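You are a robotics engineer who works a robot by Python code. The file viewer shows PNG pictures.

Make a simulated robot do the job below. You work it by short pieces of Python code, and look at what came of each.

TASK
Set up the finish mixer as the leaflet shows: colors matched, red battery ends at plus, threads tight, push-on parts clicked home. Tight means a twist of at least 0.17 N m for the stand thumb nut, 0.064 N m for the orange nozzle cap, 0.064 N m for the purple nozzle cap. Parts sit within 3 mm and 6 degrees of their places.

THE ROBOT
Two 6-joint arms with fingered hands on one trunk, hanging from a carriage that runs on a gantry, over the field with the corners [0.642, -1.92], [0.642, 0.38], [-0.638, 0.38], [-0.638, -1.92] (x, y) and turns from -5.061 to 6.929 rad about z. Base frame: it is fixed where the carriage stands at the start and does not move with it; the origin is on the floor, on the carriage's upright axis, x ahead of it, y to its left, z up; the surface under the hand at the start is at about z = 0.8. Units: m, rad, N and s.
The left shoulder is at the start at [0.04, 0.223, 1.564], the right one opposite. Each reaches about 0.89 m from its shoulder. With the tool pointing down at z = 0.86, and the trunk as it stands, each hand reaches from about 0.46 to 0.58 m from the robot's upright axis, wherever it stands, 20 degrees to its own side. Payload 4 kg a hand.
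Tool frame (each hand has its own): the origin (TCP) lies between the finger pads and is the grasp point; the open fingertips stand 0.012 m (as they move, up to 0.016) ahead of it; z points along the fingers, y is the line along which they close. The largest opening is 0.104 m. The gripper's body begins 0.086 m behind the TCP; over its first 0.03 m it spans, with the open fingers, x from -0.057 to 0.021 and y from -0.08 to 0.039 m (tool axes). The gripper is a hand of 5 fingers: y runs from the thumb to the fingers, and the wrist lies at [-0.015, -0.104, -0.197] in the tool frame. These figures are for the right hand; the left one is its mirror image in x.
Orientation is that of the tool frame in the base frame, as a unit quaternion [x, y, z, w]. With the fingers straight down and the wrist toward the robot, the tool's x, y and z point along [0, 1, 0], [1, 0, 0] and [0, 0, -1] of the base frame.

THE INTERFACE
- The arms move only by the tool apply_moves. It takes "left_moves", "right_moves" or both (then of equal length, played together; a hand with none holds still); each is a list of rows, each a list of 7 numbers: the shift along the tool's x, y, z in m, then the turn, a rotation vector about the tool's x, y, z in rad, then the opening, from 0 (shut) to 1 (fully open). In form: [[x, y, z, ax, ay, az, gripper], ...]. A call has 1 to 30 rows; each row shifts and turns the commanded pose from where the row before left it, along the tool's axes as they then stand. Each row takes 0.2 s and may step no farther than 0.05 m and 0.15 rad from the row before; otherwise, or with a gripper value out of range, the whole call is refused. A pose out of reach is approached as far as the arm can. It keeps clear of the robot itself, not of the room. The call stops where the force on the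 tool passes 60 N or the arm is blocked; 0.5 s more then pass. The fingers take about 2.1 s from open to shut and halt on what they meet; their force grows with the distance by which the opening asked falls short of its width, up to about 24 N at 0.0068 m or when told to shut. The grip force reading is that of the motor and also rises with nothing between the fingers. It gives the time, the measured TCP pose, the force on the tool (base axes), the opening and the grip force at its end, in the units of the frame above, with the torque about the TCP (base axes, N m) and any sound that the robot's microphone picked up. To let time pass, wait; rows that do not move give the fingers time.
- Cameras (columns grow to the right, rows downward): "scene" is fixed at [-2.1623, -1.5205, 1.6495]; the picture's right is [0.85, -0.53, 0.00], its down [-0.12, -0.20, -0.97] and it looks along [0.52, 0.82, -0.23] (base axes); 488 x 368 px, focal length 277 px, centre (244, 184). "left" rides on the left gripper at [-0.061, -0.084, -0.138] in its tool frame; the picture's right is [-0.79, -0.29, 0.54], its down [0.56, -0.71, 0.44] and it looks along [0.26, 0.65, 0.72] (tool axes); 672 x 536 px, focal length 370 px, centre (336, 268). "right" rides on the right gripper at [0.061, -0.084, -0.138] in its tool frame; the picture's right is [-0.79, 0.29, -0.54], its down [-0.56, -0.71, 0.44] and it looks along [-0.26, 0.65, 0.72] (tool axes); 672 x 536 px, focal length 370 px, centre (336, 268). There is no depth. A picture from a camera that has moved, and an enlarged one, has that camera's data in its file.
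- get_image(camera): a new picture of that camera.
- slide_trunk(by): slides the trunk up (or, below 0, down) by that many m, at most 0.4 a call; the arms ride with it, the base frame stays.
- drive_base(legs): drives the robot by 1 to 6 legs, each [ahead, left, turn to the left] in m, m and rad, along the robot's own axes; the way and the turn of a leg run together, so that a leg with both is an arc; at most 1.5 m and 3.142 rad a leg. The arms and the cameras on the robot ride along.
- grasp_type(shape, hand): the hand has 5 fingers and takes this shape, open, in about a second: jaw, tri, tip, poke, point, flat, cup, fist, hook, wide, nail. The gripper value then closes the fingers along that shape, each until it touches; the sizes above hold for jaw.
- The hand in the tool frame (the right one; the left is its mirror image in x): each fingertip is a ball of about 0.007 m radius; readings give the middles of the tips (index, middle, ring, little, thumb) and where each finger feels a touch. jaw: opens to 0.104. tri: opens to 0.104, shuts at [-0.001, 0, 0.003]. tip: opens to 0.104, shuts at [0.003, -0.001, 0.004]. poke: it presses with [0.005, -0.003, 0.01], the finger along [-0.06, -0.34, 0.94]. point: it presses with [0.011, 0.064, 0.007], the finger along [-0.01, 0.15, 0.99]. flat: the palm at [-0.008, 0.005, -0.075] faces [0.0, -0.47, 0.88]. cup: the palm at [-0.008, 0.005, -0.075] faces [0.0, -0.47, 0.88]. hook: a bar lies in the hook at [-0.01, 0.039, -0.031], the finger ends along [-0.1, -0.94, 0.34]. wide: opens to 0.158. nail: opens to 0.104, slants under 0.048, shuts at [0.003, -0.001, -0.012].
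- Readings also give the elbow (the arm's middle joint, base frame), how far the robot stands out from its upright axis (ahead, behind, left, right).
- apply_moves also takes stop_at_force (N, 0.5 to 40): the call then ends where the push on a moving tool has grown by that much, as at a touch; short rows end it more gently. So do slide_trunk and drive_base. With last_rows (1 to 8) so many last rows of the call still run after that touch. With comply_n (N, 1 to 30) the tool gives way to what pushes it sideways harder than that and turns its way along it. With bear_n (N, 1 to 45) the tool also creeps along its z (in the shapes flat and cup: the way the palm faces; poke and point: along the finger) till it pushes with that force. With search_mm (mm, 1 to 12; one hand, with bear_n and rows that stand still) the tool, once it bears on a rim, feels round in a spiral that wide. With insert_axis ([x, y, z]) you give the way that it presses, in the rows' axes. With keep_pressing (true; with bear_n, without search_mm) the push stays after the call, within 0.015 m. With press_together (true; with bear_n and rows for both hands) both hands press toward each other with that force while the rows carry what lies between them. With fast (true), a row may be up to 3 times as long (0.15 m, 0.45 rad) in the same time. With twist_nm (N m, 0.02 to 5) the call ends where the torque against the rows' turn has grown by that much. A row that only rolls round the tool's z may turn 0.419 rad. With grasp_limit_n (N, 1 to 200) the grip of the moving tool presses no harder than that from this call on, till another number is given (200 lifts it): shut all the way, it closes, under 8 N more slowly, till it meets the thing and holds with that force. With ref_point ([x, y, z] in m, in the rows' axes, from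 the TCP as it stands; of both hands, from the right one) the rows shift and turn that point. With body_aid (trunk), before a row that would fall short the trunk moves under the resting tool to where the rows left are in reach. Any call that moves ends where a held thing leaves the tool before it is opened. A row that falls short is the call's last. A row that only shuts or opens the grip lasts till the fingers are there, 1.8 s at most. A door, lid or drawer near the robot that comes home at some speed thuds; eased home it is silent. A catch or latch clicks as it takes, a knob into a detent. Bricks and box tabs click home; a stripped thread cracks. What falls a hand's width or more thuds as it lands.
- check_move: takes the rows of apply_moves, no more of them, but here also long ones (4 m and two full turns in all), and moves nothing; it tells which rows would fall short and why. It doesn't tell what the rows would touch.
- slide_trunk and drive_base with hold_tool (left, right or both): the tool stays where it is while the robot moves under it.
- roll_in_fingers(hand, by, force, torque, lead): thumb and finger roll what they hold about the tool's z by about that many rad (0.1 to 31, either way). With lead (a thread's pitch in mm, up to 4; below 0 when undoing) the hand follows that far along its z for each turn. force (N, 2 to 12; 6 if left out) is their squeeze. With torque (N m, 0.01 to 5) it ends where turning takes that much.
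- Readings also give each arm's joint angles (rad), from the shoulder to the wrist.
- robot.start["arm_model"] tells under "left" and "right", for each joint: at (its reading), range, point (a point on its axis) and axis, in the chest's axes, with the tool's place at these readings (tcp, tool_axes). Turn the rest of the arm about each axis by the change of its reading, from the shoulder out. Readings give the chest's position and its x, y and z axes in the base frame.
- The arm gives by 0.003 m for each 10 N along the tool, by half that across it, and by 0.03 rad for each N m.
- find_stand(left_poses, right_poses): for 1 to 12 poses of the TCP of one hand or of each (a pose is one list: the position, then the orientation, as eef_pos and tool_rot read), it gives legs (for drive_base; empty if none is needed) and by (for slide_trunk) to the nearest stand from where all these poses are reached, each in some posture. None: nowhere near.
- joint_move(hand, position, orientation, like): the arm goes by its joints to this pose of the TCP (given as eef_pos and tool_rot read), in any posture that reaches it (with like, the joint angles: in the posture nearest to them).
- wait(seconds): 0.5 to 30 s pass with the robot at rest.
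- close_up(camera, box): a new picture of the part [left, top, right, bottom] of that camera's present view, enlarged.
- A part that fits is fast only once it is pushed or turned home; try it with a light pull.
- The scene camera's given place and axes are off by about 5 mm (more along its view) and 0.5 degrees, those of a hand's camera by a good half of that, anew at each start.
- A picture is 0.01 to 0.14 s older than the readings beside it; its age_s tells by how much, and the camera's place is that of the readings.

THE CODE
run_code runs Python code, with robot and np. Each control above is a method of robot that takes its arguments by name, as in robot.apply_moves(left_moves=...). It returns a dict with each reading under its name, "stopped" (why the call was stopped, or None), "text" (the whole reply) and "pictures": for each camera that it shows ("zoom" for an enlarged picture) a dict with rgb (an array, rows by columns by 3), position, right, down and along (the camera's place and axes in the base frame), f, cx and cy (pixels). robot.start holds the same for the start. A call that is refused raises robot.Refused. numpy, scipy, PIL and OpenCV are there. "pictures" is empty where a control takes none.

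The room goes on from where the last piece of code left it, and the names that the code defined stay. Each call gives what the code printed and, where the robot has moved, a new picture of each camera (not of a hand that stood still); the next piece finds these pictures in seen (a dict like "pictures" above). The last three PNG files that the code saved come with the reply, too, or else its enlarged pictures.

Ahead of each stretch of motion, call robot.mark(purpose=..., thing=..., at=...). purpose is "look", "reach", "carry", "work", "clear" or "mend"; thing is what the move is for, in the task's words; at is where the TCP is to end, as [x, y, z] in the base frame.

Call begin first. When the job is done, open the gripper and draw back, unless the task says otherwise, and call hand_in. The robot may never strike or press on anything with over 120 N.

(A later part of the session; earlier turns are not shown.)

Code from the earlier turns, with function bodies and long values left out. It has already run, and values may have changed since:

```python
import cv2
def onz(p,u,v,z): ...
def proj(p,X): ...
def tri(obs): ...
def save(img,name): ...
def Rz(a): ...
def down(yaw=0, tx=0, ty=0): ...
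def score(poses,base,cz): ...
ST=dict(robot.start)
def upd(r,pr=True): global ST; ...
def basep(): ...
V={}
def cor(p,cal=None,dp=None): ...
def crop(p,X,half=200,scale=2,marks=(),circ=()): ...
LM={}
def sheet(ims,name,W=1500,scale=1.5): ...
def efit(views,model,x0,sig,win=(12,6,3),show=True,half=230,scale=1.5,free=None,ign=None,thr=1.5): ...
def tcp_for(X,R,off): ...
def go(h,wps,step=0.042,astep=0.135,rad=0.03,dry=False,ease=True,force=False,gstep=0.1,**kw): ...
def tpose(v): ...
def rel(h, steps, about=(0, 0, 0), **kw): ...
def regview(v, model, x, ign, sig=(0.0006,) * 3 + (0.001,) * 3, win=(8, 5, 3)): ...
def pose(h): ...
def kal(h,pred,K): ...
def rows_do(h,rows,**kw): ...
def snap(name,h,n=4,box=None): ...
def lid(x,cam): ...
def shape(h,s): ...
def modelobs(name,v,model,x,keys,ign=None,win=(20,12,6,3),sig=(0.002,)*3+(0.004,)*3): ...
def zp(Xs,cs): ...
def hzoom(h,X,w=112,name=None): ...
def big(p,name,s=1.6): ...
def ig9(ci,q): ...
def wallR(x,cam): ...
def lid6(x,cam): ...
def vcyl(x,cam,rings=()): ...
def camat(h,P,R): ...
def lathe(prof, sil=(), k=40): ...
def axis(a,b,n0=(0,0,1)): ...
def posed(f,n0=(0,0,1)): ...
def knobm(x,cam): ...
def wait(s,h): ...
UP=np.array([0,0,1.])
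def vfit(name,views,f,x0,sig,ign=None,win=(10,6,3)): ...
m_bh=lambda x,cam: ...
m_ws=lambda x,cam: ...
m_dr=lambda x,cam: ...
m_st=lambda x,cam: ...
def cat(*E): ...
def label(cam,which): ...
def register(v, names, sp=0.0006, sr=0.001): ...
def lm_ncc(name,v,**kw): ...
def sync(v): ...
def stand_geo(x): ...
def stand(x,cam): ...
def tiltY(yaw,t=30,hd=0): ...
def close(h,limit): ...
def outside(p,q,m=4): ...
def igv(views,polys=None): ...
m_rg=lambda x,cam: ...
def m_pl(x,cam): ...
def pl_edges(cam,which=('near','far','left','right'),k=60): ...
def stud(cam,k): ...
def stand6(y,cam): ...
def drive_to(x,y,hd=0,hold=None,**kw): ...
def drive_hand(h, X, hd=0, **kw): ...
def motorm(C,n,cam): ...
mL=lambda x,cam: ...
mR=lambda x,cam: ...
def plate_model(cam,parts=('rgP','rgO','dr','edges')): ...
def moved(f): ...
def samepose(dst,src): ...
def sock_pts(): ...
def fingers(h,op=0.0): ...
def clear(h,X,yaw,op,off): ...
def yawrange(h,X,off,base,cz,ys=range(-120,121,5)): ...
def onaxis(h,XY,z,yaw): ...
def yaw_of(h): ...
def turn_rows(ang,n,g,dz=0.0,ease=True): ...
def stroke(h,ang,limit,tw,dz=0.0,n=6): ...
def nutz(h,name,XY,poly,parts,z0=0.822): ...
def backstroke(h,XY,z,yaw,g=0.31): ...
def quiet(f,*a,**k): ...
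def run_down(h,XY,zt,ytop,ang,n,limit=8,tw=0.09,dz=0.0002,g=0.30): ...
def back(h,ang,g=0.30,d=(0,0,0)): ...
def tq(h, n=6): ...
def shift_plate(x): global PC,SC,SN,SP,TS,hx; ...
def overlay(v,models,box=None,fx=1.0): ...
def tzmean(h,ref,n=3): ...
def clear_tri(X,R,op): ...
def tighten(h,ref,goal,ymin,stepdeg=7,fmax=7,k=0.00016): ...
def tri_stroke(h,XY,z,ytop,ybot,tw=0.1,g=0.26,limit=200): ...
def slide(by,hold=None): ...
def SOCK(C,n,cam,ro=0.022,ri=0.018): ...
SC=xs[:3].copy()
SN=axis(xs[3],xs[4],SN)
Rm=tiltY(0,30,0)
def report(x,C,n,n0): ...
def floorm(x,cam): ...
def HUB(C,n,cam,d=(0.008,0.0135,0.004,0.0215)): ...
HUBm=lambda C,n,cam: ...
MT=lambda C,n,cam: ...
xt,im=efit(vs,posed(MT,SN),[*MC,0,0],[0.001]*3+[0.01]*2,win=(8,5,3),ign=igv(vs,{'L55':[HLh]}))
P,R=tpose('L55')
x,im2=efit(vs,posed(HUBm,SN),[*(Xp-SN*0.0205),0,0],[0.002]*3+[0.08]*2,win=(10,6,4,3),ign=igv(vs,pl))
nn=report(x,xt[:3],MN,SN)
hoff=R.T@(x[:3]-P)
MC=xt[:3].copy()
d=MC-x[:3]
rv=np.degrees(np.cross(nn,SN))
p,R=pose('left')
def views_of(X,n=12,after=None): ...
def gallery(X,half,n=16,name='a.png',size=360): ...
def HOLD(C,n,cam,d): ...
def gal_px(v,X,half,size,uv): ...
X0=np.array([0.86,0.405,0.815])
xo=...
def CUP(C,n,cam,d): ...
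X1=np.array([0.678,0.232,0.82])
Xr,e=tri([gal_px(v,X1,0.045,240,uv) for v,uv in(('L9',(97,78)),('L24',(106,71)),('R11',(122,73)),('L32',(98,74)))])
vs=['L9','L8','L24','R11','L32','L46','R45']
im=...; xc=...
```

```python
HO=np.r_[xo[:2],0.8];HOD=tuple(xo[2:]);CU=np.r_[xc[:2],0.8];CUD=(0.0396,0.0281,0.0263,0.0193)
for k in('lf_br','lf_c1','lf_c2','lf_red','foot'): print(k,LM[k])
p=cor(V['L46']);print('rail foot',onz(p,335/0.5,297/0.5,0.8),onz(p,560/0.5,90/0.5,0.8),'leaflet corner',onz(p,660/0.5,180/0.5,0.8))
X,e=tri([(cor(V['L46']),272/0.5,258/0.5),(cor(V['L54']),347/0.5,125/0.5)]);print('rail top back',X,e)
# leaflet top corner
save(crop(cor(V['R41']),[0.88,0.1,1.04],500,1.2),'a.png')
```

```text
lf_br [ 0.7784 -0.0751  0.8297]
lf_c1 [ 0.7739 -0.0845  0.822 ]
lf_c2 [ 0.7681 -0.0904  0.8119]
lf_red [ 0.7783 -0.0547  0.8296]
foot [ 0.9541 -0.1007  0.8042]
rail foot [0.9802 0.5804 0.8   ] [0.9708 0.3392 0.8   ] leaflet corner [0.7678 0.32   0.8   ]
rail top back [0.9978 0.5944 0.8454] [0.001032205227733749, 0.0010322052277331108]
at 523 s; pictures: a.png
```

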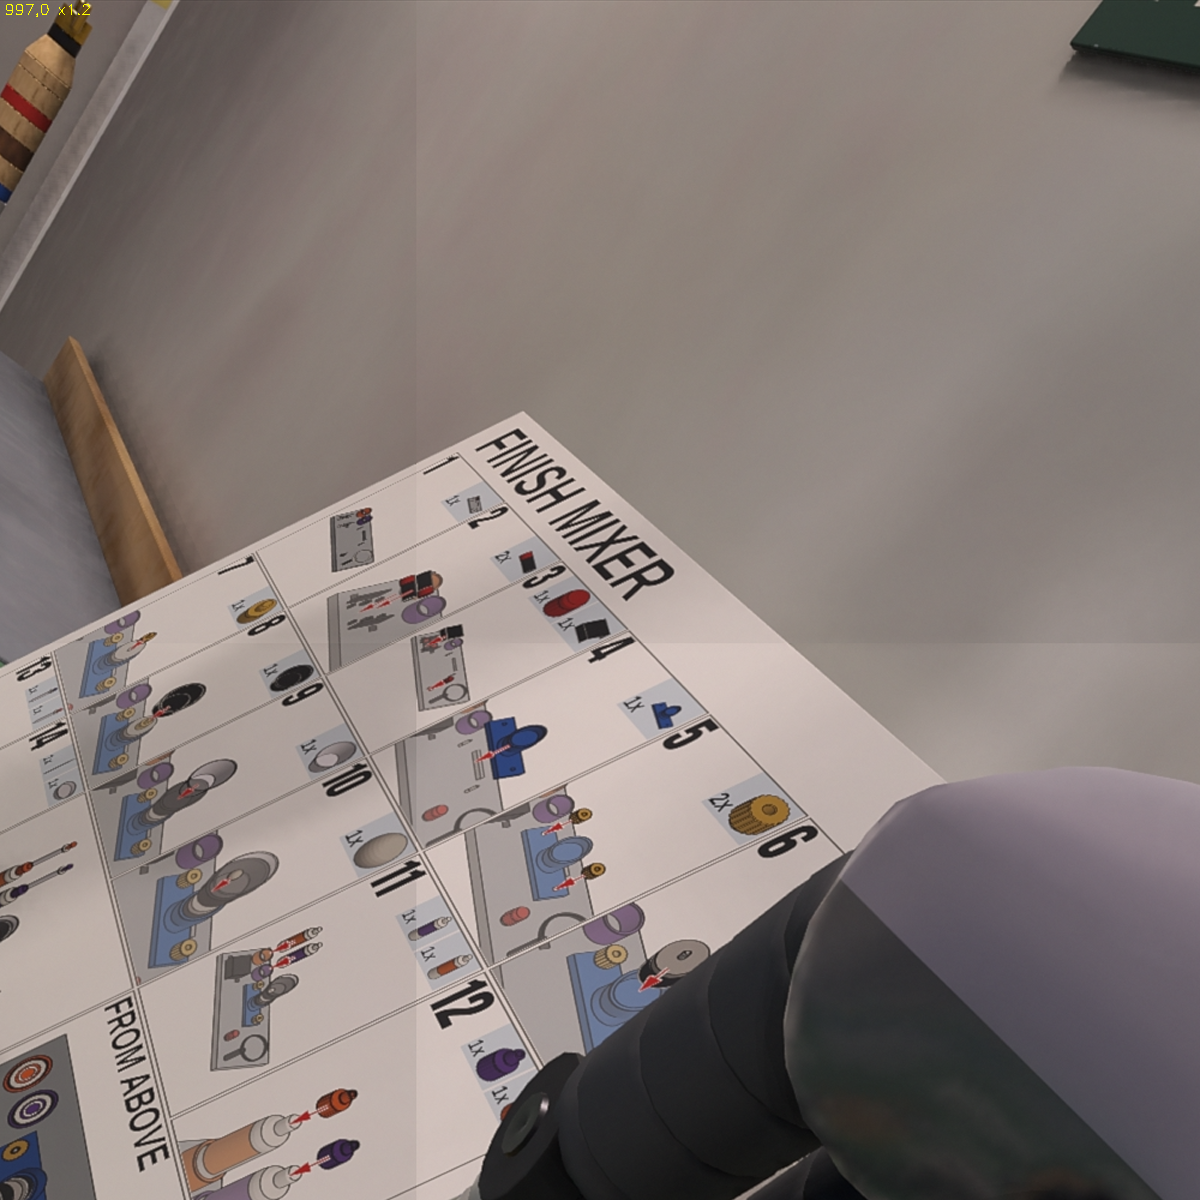

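```python
def legs_for(wps,b0=None):
    b=np.array(basep()[0] if b0 is None else b0,float);L=[];path=[b.copy()]
    for x,y,hd in wps:
        t=np.radians(hd)-b[2];d=Rz(-b[2])@np.array([x-b[0],y-b[1],0])
        if abs(t)>0.012:
            M=np.array([[np.sin(t),-(1-np.cos(t))],[1-np.cos(t),np.sin(t)]])/t;d[:2]=np.linalg.solve(M,d[:2])
        else: t=0
        L.append([float(d[0]),float(d[1]),float(t)])
        for k in range(40):
            b=b+np.r_[(Rz(b[2]+t/80)@d)[:2]/40,t/40];path.append(b.copy())
    return L,np.array(path)
def hand_cloud(h,P,R,g=0.7):
    s=1 if h=='left' else -1;o=0.012+0.05*g
    pts=[(x*s,y,z) for x in(-0.024,0.02) for y in(-o-0.008,0,o+0.014) for z in(0.012,-0.03)]+[(x*s,y,z) for x in(-0.024,0.061) for y in(-0.075,0.048) for z in(-0.03,-0.08,-0.13)]
    pts+=[((-0.061+a)*s,-0.084+b_,-0.138+c) for a in(-0.025,0.025) for b_ in(-0.025,0.025) for c in(-0.03,0.02)]
    return P+np.array(pts)@R.T
def leaf_dist(Q):
    # distance to the leaflet's wedge
    n=np.array([-0.866,0,0.5]);a=(Q-[0.761,0,0.8])@n;dy=np.maximum(Q[:,1]-0.32,-0.10-Q[:,1]);dz=Q[:,2]-1.062
    D=np.c_[a,dy,dz];return np.where((D>0).any(1),np.linalg.norm(np.maximum(D,0),axis=1),D.max(1)).min()
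def path_check(path,poses=None,g=0.7):
    b=path[0];out={}
    for h in('left','right'):
        P,R=pose(h) if poses is None or h not in poses else poses[h];Q=(hand_cloud(h,P,R,g if h=='left' else 0.3)-[b[0],b[1],0])@Rz(-b[2]).T
        W=[Q@Rz(q[2]).T+[q[0],q[1],0] for q in path];out[h]=(round(min(leaf_dist(w) for w in W),3),round(max(w[:,0].max() for w in W),3))
    return out
def drive_path(wps,**kw):
    b,cz=basep();L,path=legs_for(wps);pr={h:pose(h) for h in('left','right')}
    r=upd(robot.drive_base(legs=L,**kw),False);b2,cz2=basep();E=Rz(b2[2]-b[2])
    for h in pr: kal(h,(E@(pr[h][0]-[b[0],b[1],0])+[b2[0],b2[1],0],E@pr[h][1]),0.8)
    print('base',np.round(basep()[0],4),basep()[1],r['stopped'],'L',pose('left')[0],'R',pose('right')[0]);return r
def base_for(X,rl,hd): o=Rz(np.radians(hd))@np.r_[rl[:2],0];return (X[0]-o[0],X[1]-o[1],hd)
b,cz=basep();rl=np.array([0.42,0.30]);Pc=np.array([b[0],b[1],0.915])+Rz(b[2])@np.r_[rl,0];Rc=down(15+np.degrees(b[2]))
wps=[base_for([0.68,0.41],rl,-12),base_for(HO,rl,-25)];print(wps)
L,path=legs_for(wps);print(L,path_check(path,{'left':(Pc,Rc)}))
print(score([('left',HO+[0,0,0.032],down(-10))],np.r_[wps[-1][:2],np.radians(-25)],cz))
```

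```text
[(np.float64(0.20680450044647392), np.float64(0.2038786299233172), -12), (np.float64(0.35788222743878706), np.float64(0.31315355395585065), -25)]
[[0.07999699699275216, 0.41026278880958905, -0.21793930553985988], [0.10883044814965076, 0.1518907440975957, -0.22689280275926263]] {'left': (np.float64(0.053), np.float64(0.929)), 'right': (np.float64(0.105), np.float64(0.797))}
[np.float64(0.11512505121892681)]
at 523 s; pictures: none, as the robot has not moved
```

```python
p,R=pose('left')
robot.mark(purpose='clear',thing='brass hub',at=list(p+SN*0.035))
rows_do('left',[[0,0,-0.0005,0,0,0,0.0],[0,0,0,0,0,0,0.24]]);p,R=pose('left')
go('left',[(p+SN*0.04,R,0.3),(Pc+[0,0,0.005],Rc,0.72)],rad=0.015)
hzoom('right',SC+SN*0.01,168,'R58');hzoom('right',MC+SN*0.008,60,'R59');snap('L57','left')
Pg=tcp_for(HO+[0,0,0.027],down(-10),[0.001,0.001,0.0037])
robot.mark(purpose='reach',thing='cup holder',at=list(Pg))
drive_path(wps)
go('left',[(Pg+[0,0,0.032],down(-10),0.72)])
snap('L58','left');snap('R60','right');big(V['L58'],'a.png',0.5);sheet([V['R58']['rgb'],V['R59']['rgb']],'b.png',scale=1);print(ST['left_fingertips'])
```

```text
left t 525.0 pos [0.4949 0.0992 0.8738] ypr [-0.1 29.6 -0.9] F [1.3, -0.4, -0.2] T [0.03, -0.04, 0.0] gap 0.028 gf 0.0
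  | left_touch: [-, [0.0064, 0.0205, 0.0116], -, -, -]
  | left joints allow a turn about the tool's z of: [1.745, -2.269]
left t 526.9 pos [0.5039 0.108  0.9201] ypr [15.5 -0.1 -0.1] F [-0.3, 1.2, -0.1] T [0.01, -0.02, 0.0] gap 0.0673 gf 0.1
  | left joints allow a turn about the tool's z of: [2.269, -0.873]
base [ 0.3551  0.3161 -0.4289] 1.4268 None L [0.8617 0.4155 0.92  ] R [0.7316 0.0128 1.0302]
left t 531.8 pos [0.8641 0.4066 0.8627] ypr [-10.1   0.2  -0. ] F [0.3, 0.5, -0.6] T [0.02, 0.01, 0.01] gap 0.0741 gf 0.1
  | left joints allow a turn about the tool's z of: [2.618, -2.443]
[[-0.0103, 0.0441, 0.0032], [0.0099, 0.044, 0.0038], [0.0253, -0.0063, -0.0545], [0.0424, -0.0094, -0.062], [0.0004, -0.0459, 0.0031]]
at 532 s; pictures: scene, right, left, a.png, b.png
```

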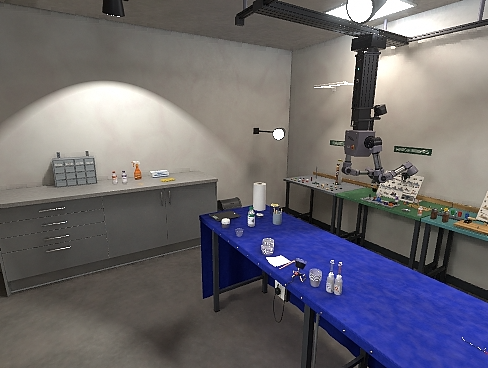

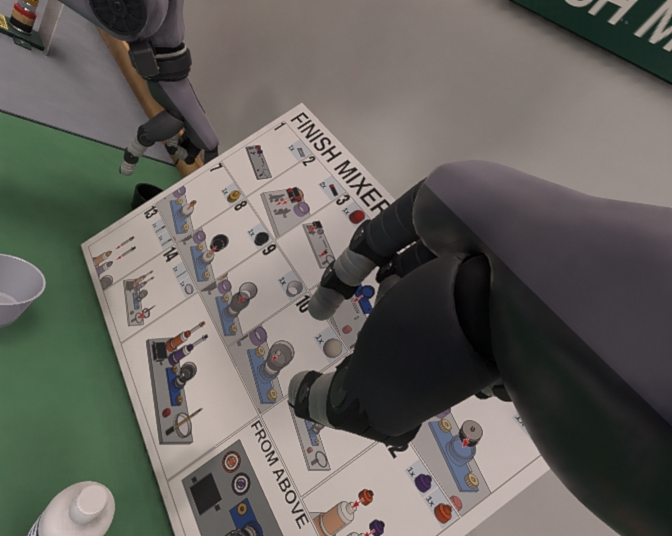

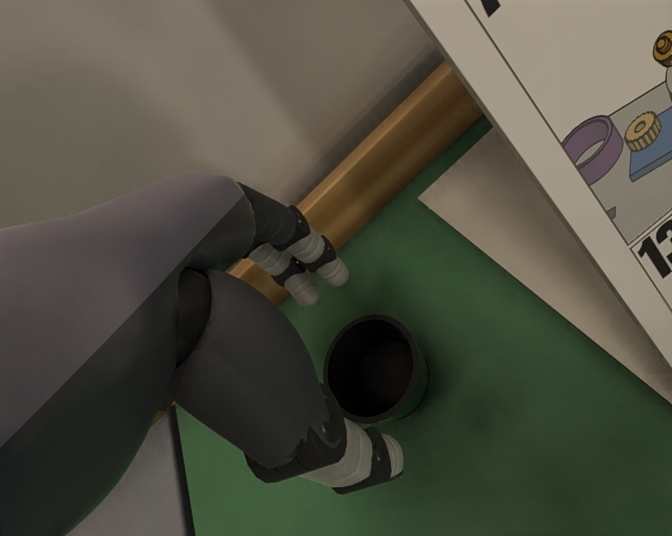

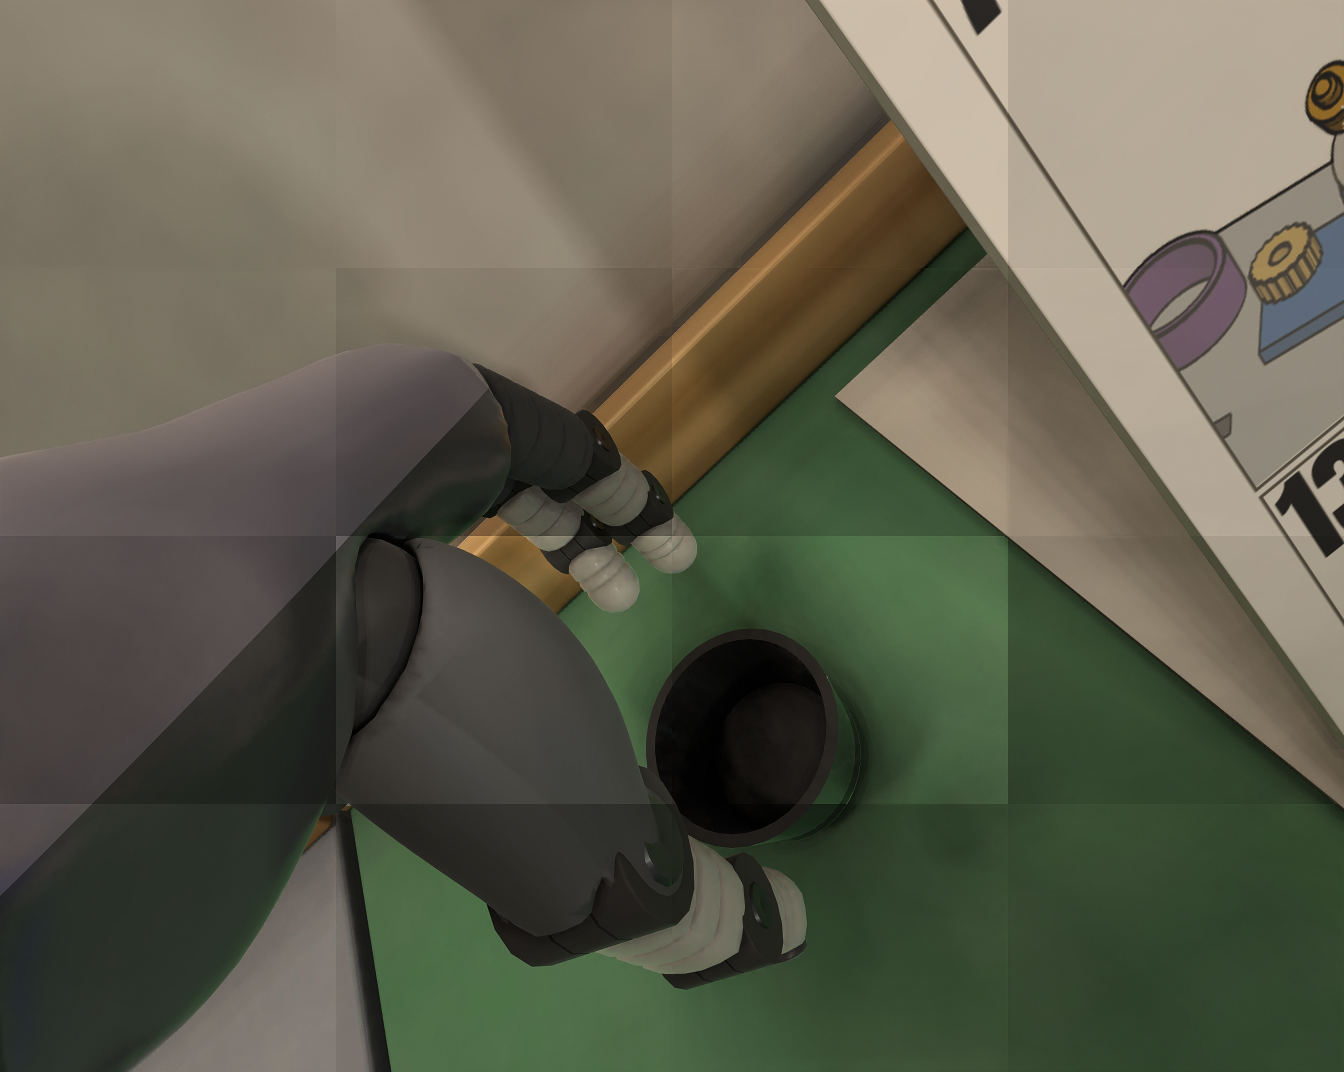

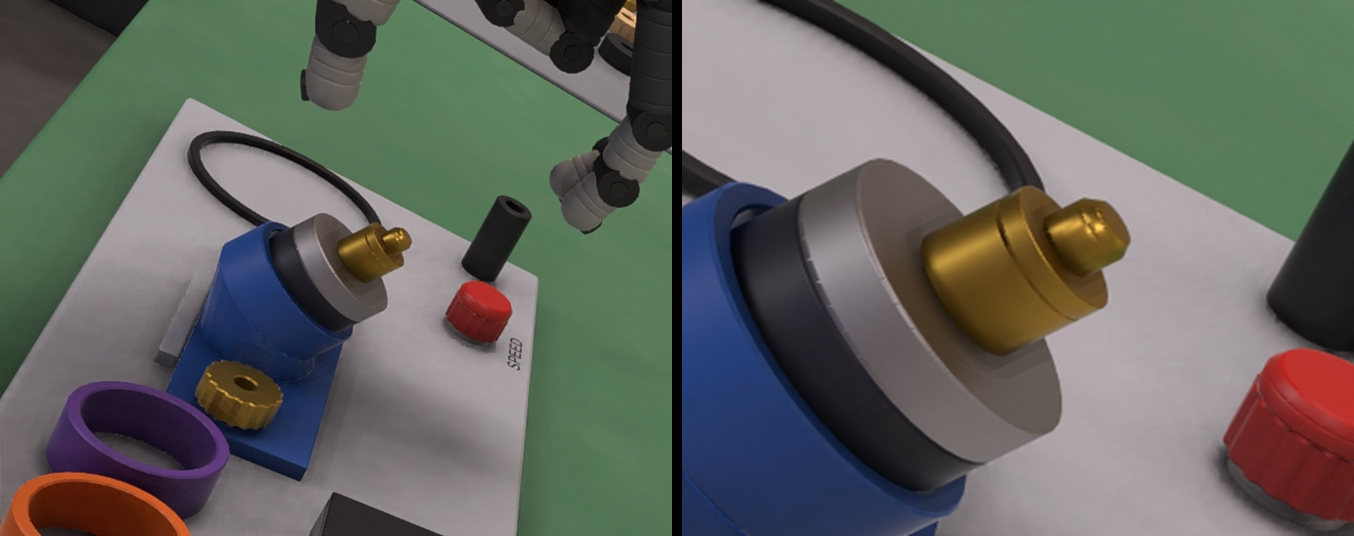

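```python
HOLDm=lambda C,n,cam:HOLD(C,n,cam,HOD)
HLw=np.array([(0,440),(380,335),(480,355),(600,410),(700,530),(690,575),(640,615),(610,640),(645,760),(690,830),(760,855),(810,900),(805,960),(680,995),(520,970),(320,800),(130,1072),(0,1072)])/0.5
x1,im=efit(['L58'],lambda x,cam:HOLDm(np.asarray(x),UP,cam),HO,[0.003,0.003,0.0005],win=(14,8,4,3),ign=igv(['L58'],{'L58':[HLw]}),thr=0.8);print(x1)
samepose('R58','R55');samepose('R59','R55')
regview('L57',lambda x,cam:plate_model(cam,('rgP','rgO','dr','edges','L')),None,igv(['L57'],{'L57':[HLw]}),win=(14,8,4))
xh,im2=efit(['L57','R59'],posed(HUBm,SN),[*(MC+SN*0.0005),0,0],[0.001]*3+[0.005]*2,win=(8,5,3),ign=igv(['L57','R59'],{'L57':[HLw]}));report(xh,MC,SN,SN)
HT=xh[:3]+SN*0.0135;sheet(im+im2,'a.png',scale=0.8)
Pg=tcp_for(x1+[0,0,0.027],down(-10),[0.001,0.0005,0.0037])
go('left',[(Pg+[0,0,0.016],down(-10),0.68),(Pg,down(-10),0.65)],step=0.009,rad=0.004,stop_at_force=3)
close('left',11)
ooff=np.array([0.001,0.0005,0.0307])
Pt=tcp_for(HT+SN*0.012,Rm,ooff)
robot.mark(purpose='carry',thing='cup holder',at=list(tcp_for(HT,Rm,ooff)))
rel('left',[([0,0,0.03],0),([-0.01,0.005,0.115],0)],step=0.035)
hzoom('left',pose('left')[0]+pose('left')[1]@[0,0,0.012],200,'L59');save(V['L59']['rgb'],'b.png');print(ST['left_fingertips'])
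```

```text
[0.8655 0.408  0.8003]
L57 dp [-0.2612 -0.6449  0.3726  5.2498 -0.0659  3.427 ]
along 0.4 mm lateral [ 0.1993 -0.3939 -0.1157] tilt deg [-0.1083  0.5159  0.0636]
left t 533.5 pos [0.865  0.4074 0.8308] ypr [-10.1   0.    0. ] F [-0.5, 0.1, -0.6] T [0.0, 0.01, 0.0] gap 0.0686 gf 0.0
  | left joints allow a turn about the tool's z of: [3.142, -2.618]
left t 535.6 pos [0.865  0.4076 0.8307] ypr [-10.2   0.1   0. ] F [-0.5, 0.1, 0.1] T [-0.01, -0.02, 0.0] gap 0.0445 gf 11.4
  | left_mean force: [0.01, -0.03, -0.1]
  | left_touch: [[-0.0058, 0.0231, 0.0032], [0.0083, 0.0241, 0.0021], -, -, [-0.0004, -0.0273, 0.0021]]
  | right_mean force: [-0.1, 0.13, 0.06]
  | left joints allow a turn about the tool's z of: [3.142, -2.618]
  tips [-0.0085, 0.0269, 0.0039] [0.0099, 0.0274, 0.0023] [0.0002, -0.0323, 0.0028]
left t 537.1 pos [0.8548 0.4125 0.9458] ypr [-10.2  -0.1  -0. ] F [0.5, -0.2, -0.2] T [0.0, -0.02, 0.03] gap 0.0443 gf 11.2
  | left_touch: [[-0.0063, 0.0224, 0.0034], [0.0094, 0.0224, 0.0027], -, -, [0.0002, -0.0266, 0.0021]]
  | left joints allow a turn about the tool's z of: [2.094, -0.524]
[[-0.0085, 0.0269, 0.0039], [0.0099, 0.0274, 0.0023], [0.0277, -0.0047, -0.0659], [0.0428, -0.008, -0.071], [0.0003, -0.0324, 0.0024]]
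at 537 s; pictures: scene, left, a.png, b.png
```

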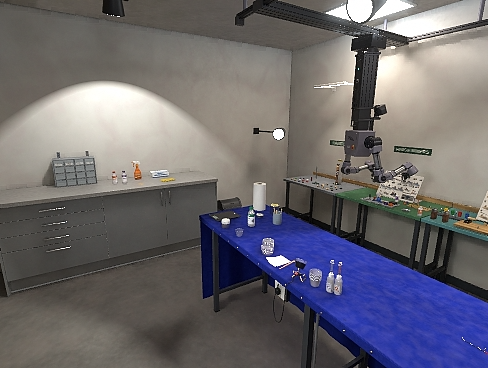

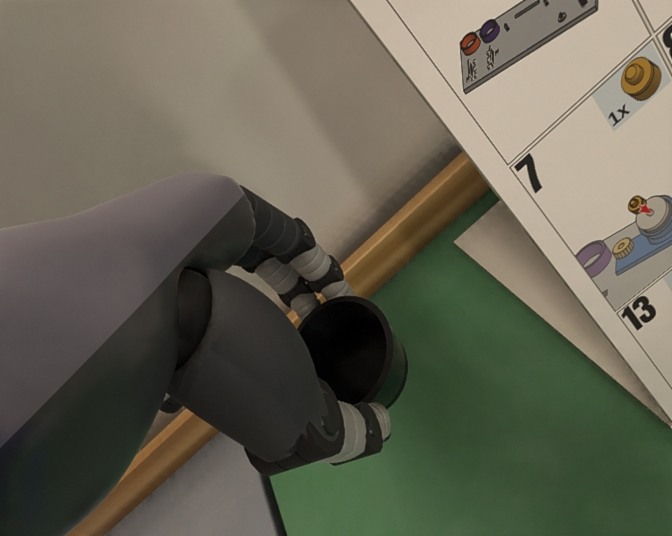

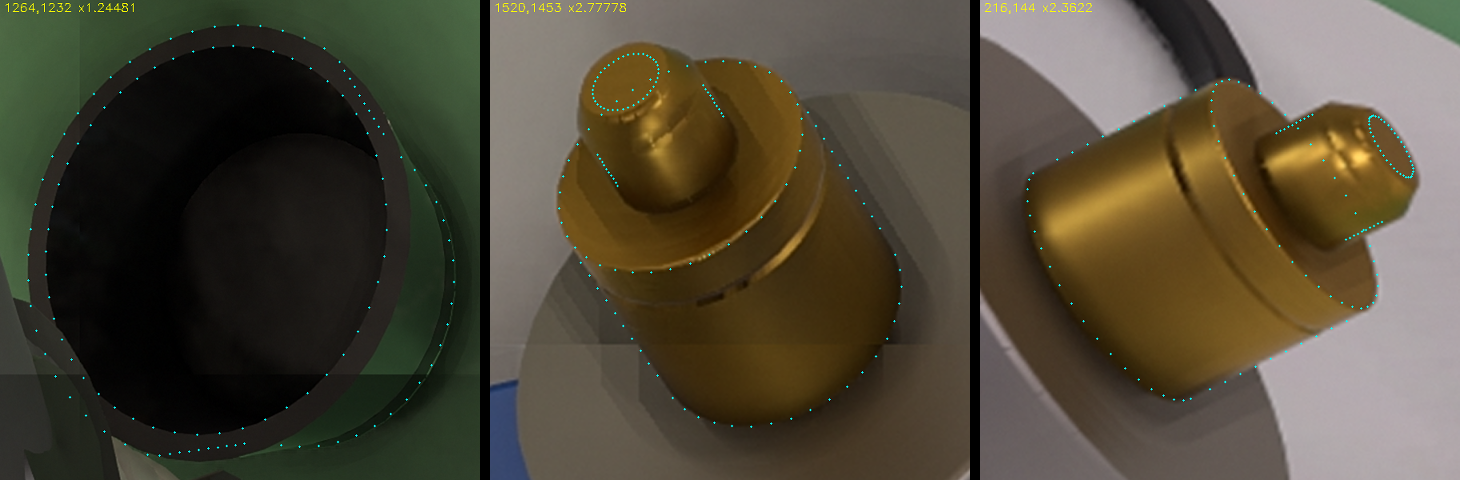

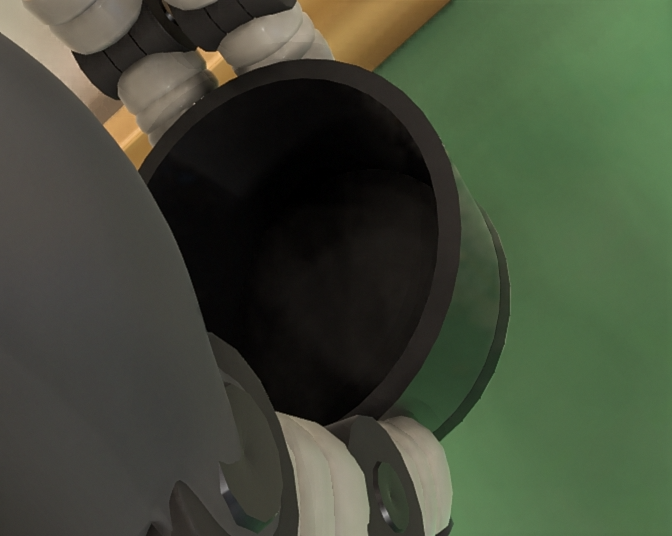

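```python
wps=[wps[0],(0.098,-0.195,0)]
L,path=legs_for(wps);print(path_check(path))
drive_path(wps)
go('left',[(Pt+SN*0.028,Rm,0.0),(Pt,Rm,0.0)],step=0.025,rad=0.01)
snap('L60','left');hzoom('right',SC+SN*0.02,168,'R61');hzoom('right',HT+SN*0.018,84,'R62')
big(V['L60'],'a.png',0.5);sheet([V['R61']['rgb'],V['R62']['rgb']],'b.png',scale=1)
```

```text
{'left': (np.float64(0.058), np.float64(0.918)), 'right': (np.float64(0.106), np.float64(0.797))}
base [ 0.0995 -0.1939 -0.0009] 1.4266 None L [0.5134 0.0997 0.9462] R [ 0.5681 -0.3148  1.0304]
left t 542.9 pos [0.5189 0.0984 0.9126] ypr [-0.1 29.9  0.1] F [-1.3, 0.6, -0.9] T [0.03, -0.02, 0.01] gap 0.0438 gf 11.5
  | left_touch: [[-0.0067, 0.0226, 0.0023], [0.0103, 0.0228, 0.003], -, -, [0.0002, -0.027, 0.0021]]
  | left joints allow a turn about the tool's z of: [1.396, -1.745]
at 543 s; pictures: scene, right, left, a.png, b.png
```

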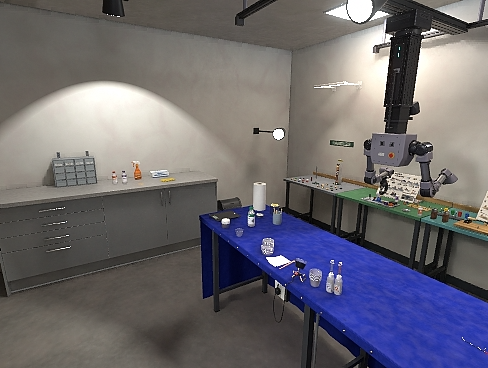

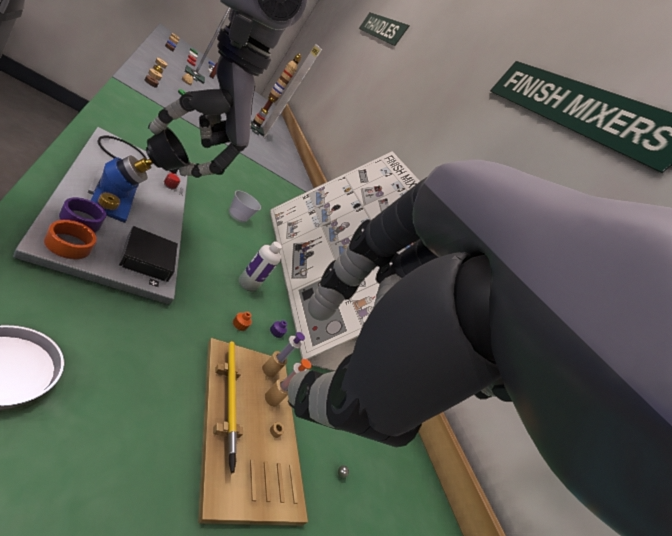

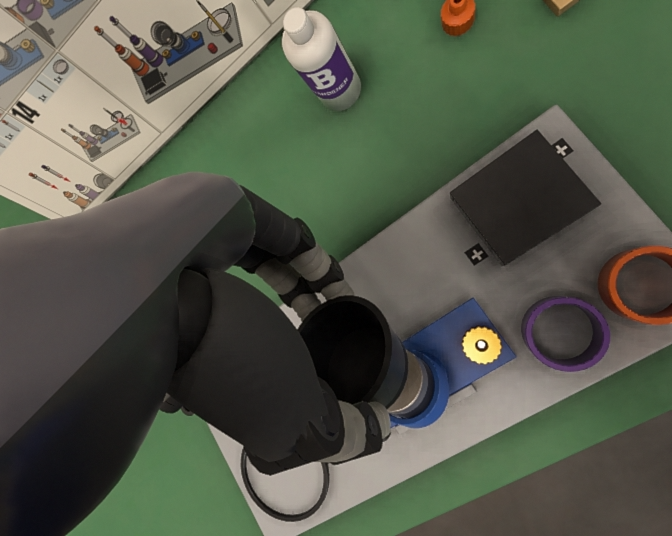

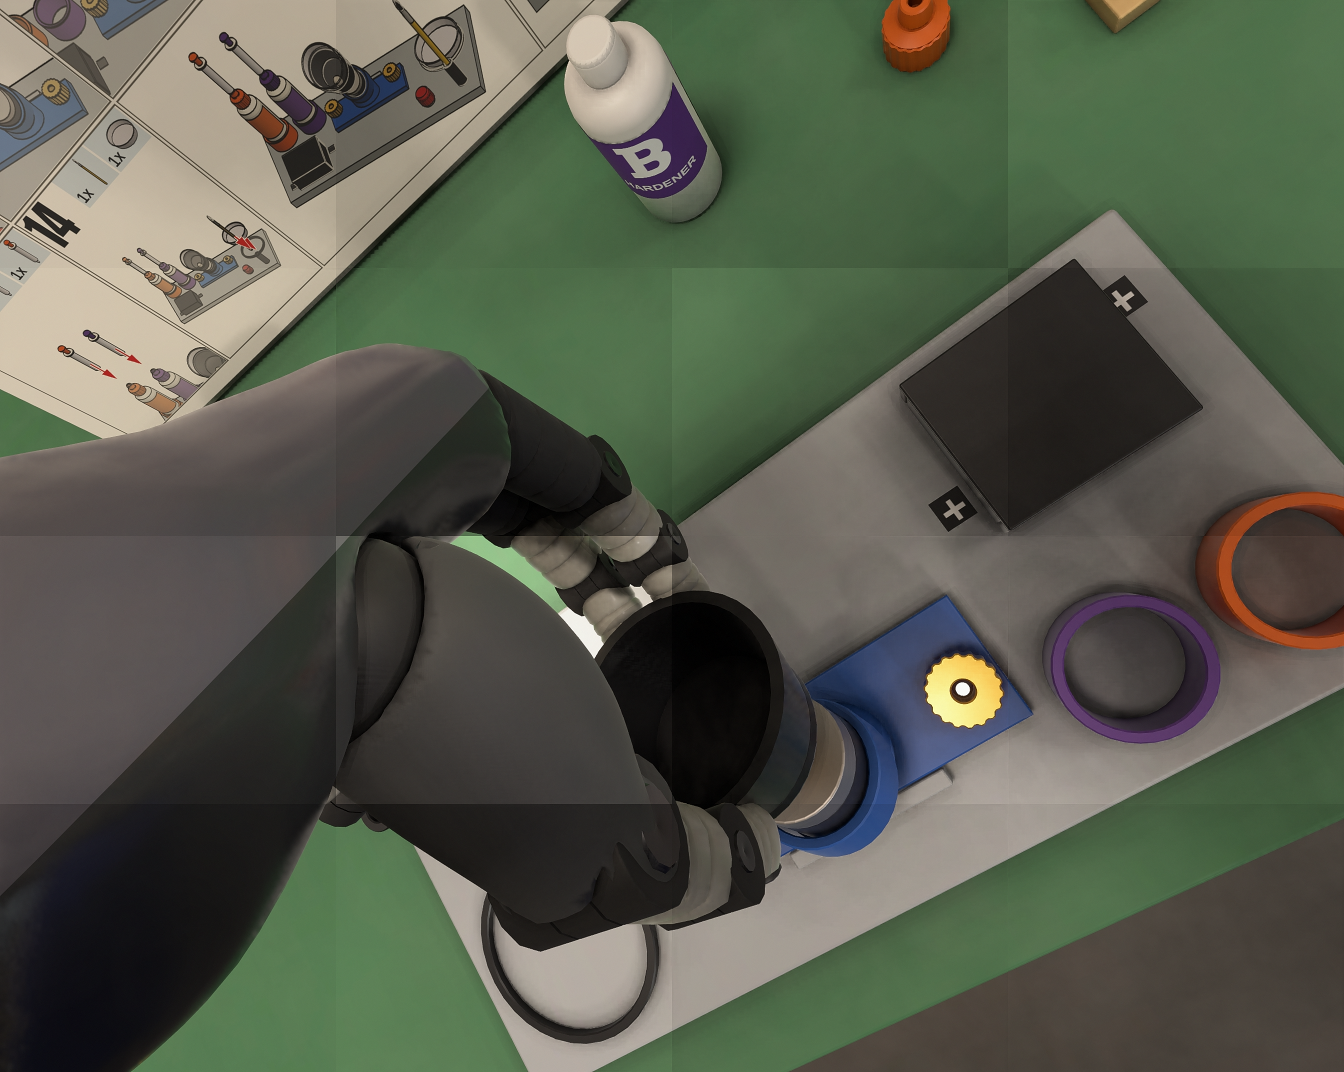

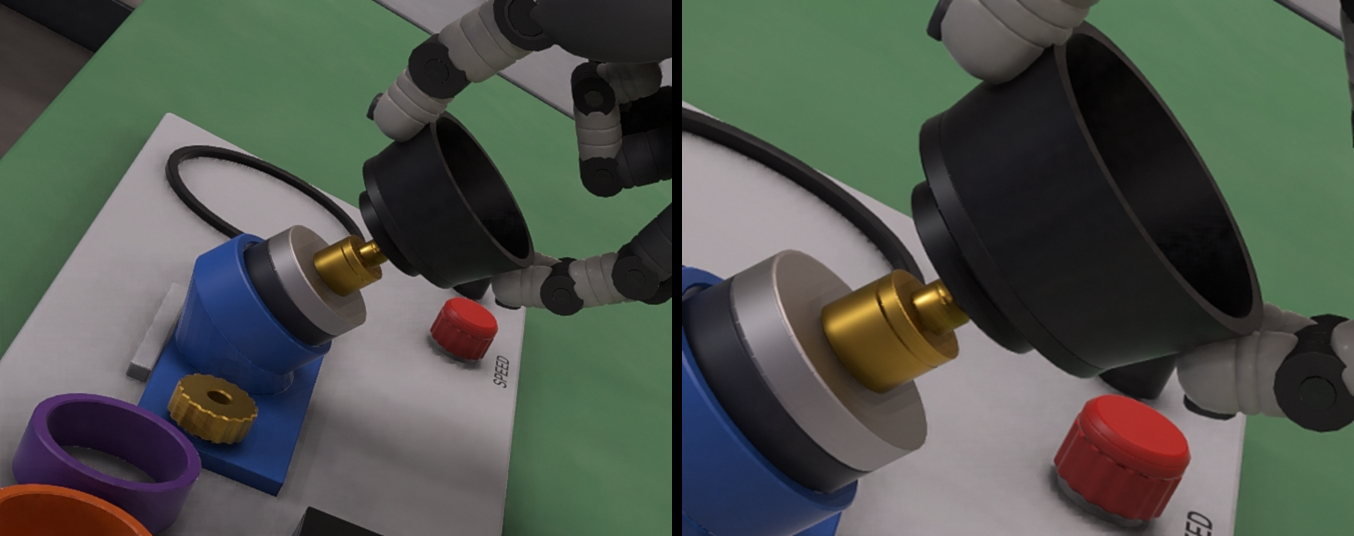

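```python
HLo=np.array([(0,440),(380,335),(480,360),(610,430),(710,585),(770,630),(818,720),(800,800),(780,830),(780,900),(670,935),(540,955),(320,830),(130,1072),(0,1072)])/0.5
regview('L60',lambda x,cam:cat(plate_model(cam,('rgP','rgO','dr','edges','L')),SOCK(SC,SN,cam,0.0218)),None,igv(['L60'],{'L60':[HLo]}),win=(14,8,4))
rp=np.array([(360,110),(470,0),(672,0),(672,320),(500,315),(410,280),(355,205)]);mo=np.array([(245,245),(295,225),(380,235),(385,275),(365,325),(320,340)])
regview('R61',lambda x,cam:cat(plate_model(cam,('rgP','rgO','dr','edges')),SOCK(SC,SN,cam,0.0218)),None,igv(['R61'],{'R61':[rp,mo]}),win=(10,6,3));samepose('R62','R61')
vs=['L60','R62'];hol=np.array([(228,190),(245,120),(400,20),(580,330),(410,378),(335,355),(280,310)])
STK=lambda C,n,cam:cat(MT(C,n,cam),HUBm(C+n*0.0004,n,cam))
xt,im=efit(vs,posed(STK,SN),[*MC,0,0],[0.001]*3+[0.005]*2,win=(8,5,3),ign=igv(vs,{'L60':[HLo],'R62':[hol]}));print((xt[:3]-MC)*1e3);MN=report(xt,SC,SN,SN)
HOLD2=lambda C,n,cam:cat(HOLD(C,n,cam,HOD),lathe([(0.0003,0.0152,'front')],[(0.0005,0.0155,0.003,0.0155)],k=40)(C,n,cam))
P,R=tpose('L60')
pl={'L60':[np.array([(500,560),(597,660),(640,755),(680,800),(745,800),(780,820),(780,900),(500,900)])/0.5],'R62':[np.array([(250,30),(300,0),(410,0),(370,50),(320,85),(270,70)]),np.array([(495,350),(560,335),(580,305),(672,300),(672,430),(500,420)])]}
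x,im2=efit(vs,posed(HOLD2,SN),[*(P+R@(ooff+[0,-0.003,0])),0,0],[0.003]*3+[0.08]*2,win=(24,14,8,4,3),ign=igv(vs,pl),thr=0.8)
HT=xt[:3]+MN*0.0139;nn=report(x,HT,MN,SN);print(R.T@(x[:3]-P))
sheet(im+im2,'a.png',scale=1)
```

```text
L60 dp [-0.7497 -0.2371 -0.3605  6.1078 -1.5562  1.6782]
R61 dp [ 1.579   1.485  -0.9829 -0.1422 -0.3064  4.007 ]
[ 0.2528 -0.6908 -0.0148]
along 16.1 mm lateral [ 0.5066 -0.7066 -0.2935] tilt deg [-0.1564 -0.0528  0.09  ]
along 11.9 mm lateral [-2.5763  0.2127  1.4889] tilt deg [-0.0567 -0.4845  0.0299]
[ 0.0014 -0.0021  0.0299]
at 543 s; pictures: a.png
```

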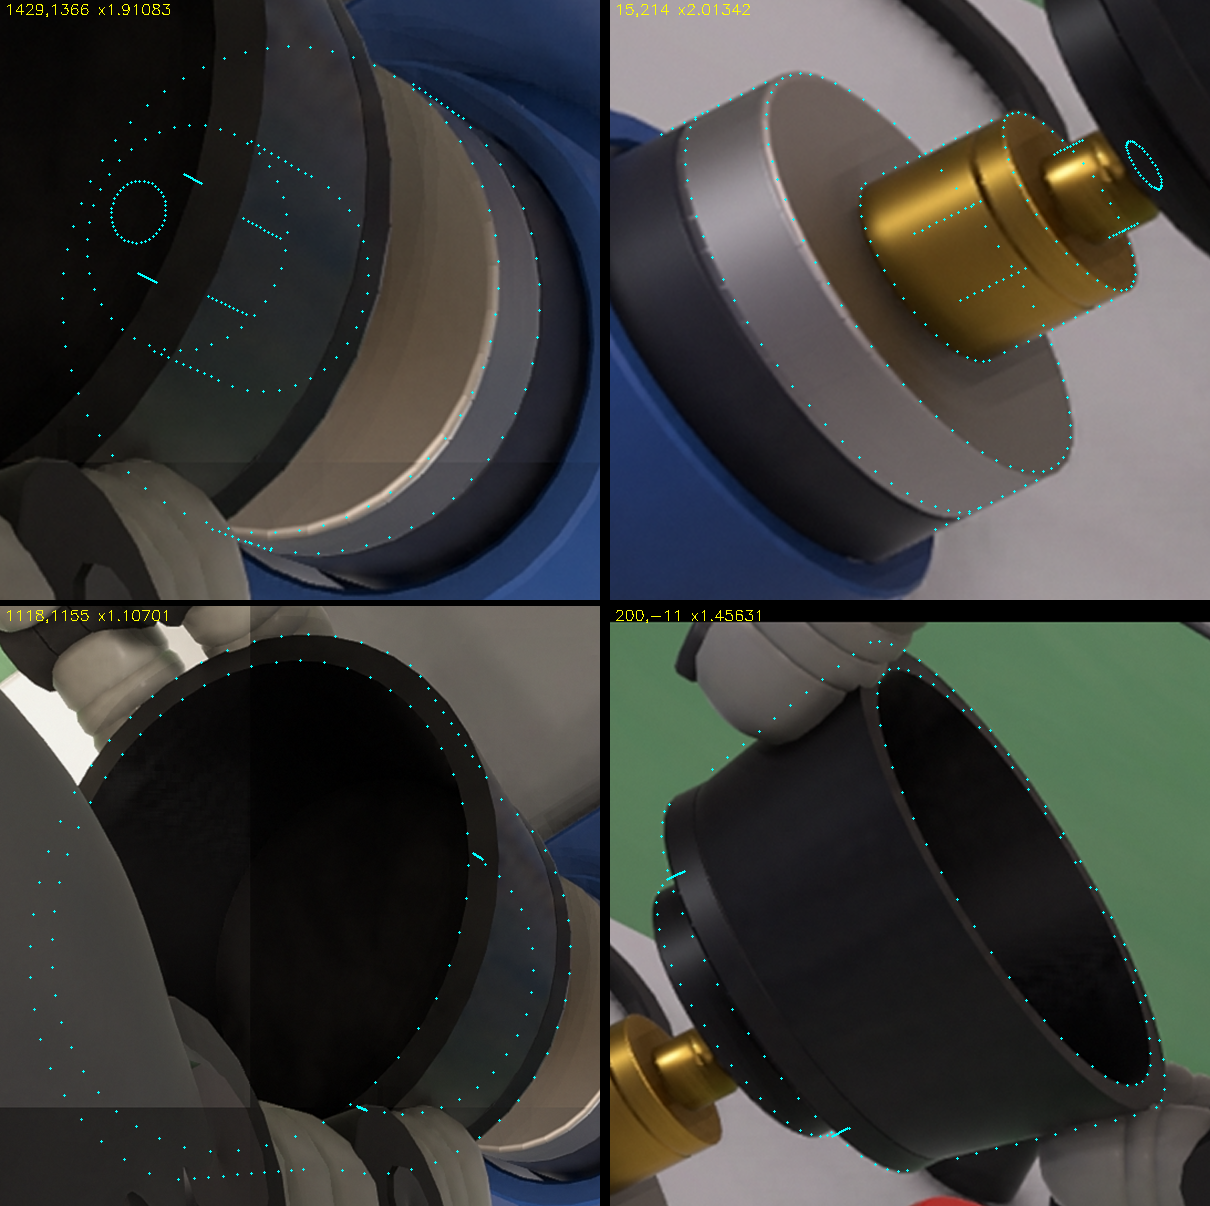

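```python
ooff=R.T@(x[:3]-P);sync('L60');d=HT-x[:3];rv=np.degrees(np.cross(nn,SN))
robot.mark(purpose='work',thing='cup holder',at=list(P+d))
r=rel('left',[(d+SN*0.0105,rv),(d-SN*0.002,rv)],about=ooff,step=0.002,ease=False,rad=0.001,stop_at_force=7)
p,R=pose('left');print('height',((p+R@ooff)-HT)@SN)
hzoom('right',HT+SN*0.012,84,'R63');samepose('R63','R61');hzoom('left',HT+SN*0.012,200,'L61');sheet([V['R63']['rgb'],V['L61']['rgb']],'a.png',scale=1)
```

```text
left t 544.8 pos [0.5164 0.0981 0.8994] ypr [-0.2 29.4 -0.2] F [2.1, 0.2, 2.4] T [0.03, -0.03, -0.06] gap 0.0408 gf 10.8
  | left_touch: [[-0.0068, 0.0206, 0.0037], [0.0101, 0.0205, 0.0023], -, -, [-0.0004, -0.0278, 0.0038]]
  | left joints allow a turn about the tool's z of: [1.571, -1.745]
height -0.0001306489684750674
at 545 s; pictures: scene, left, a.png
```

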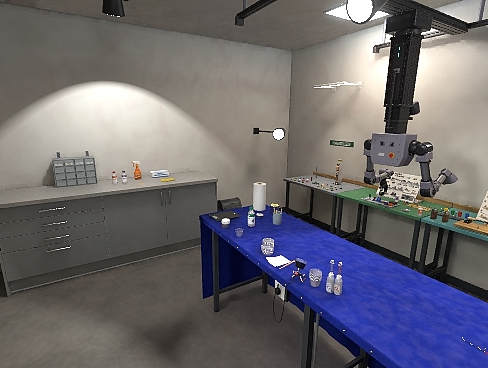

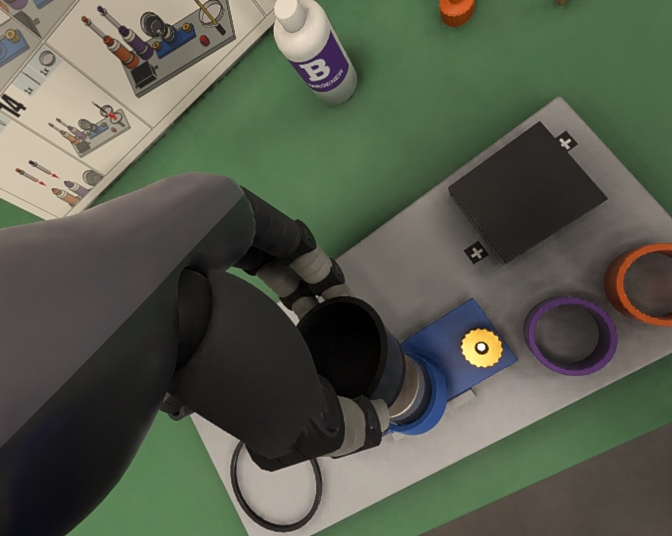

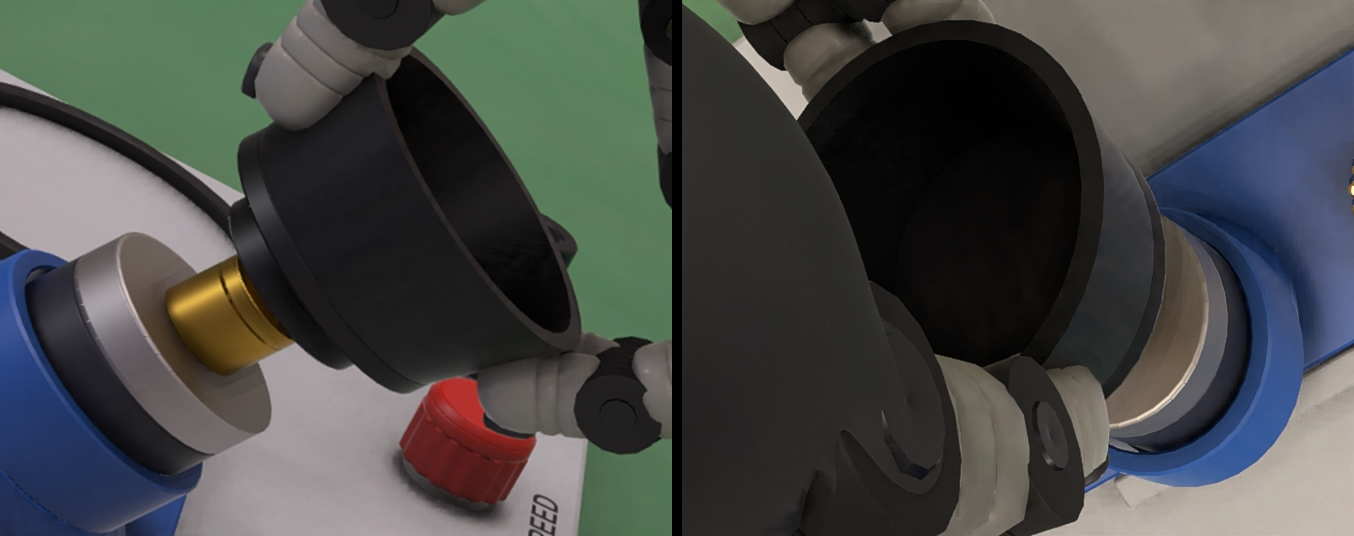

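```python
snap('L62','left');regview('L62',lambda x,cam:cat(plate_model(cam,('rgP','rgO','dr','edges','L')),SOCK(SC,SN,cam,0.0218)),None,igv(['L62'],{'L62':[HLo]}),win=(14,8,4))
vs=['L62','R63'];P,R=tpose('L62')
pl={'L62':[np.array([(500,560),(597,660),(640,755),(680,800),(745,795),(780,820),(780,900),(500,900)])/0.5],'R63':[np.array([(240,70),(300,0),(440,0),(400,70),(370,80),(310,130),(265,120)]),np.array([(475,370),(560,350),(580,330),(672,300),(672,450),(490,440)])]}
x,im2=efit(vs,posed(HOLD2,SN),[*(HT+SN*0.005),0,0],[0.003]*3+[0.08]*2,win=(24,14,8,4,3),ign=igv(vs,pl),thr=0.8)
hol=np.array([(228,210),(240,140),(400,50),(590,340),(410,395),(335,370),(275,320),(238,260)])
xt,im=efit(vs,posed(STK,SN),[*MC,0,0],[0.001]*3+[0.005]*2,win=(8,5,3),ign=igv(vs,{'L62':[HLo],'R63':[hol]}));MN=report(xt,SC,SN,SN)
nn=report(x,xt[:3]+MN*0.0139,MN,SN);print(R.T@(x[:3]-P))
sheet(im+im2,'a.png',scale=1)
```

```text
L62 dp [ 0.137   0.3804  0.7398  5.9978 -1.4342  2.1228]
along 15.4 mm lateral [ 0.2019 -0.5071 -0.1175] tilt deg [ 0.0509 -0.1576 -0.0297]
along 4.6 mm lateral [ 0.2385  0.3487 -0.1379] tilt deg [ 0.8487 -0.1016 -0.4922]
[ 0.0016 -0.004   0.0265]
at 545 s; pictures: a.png
```

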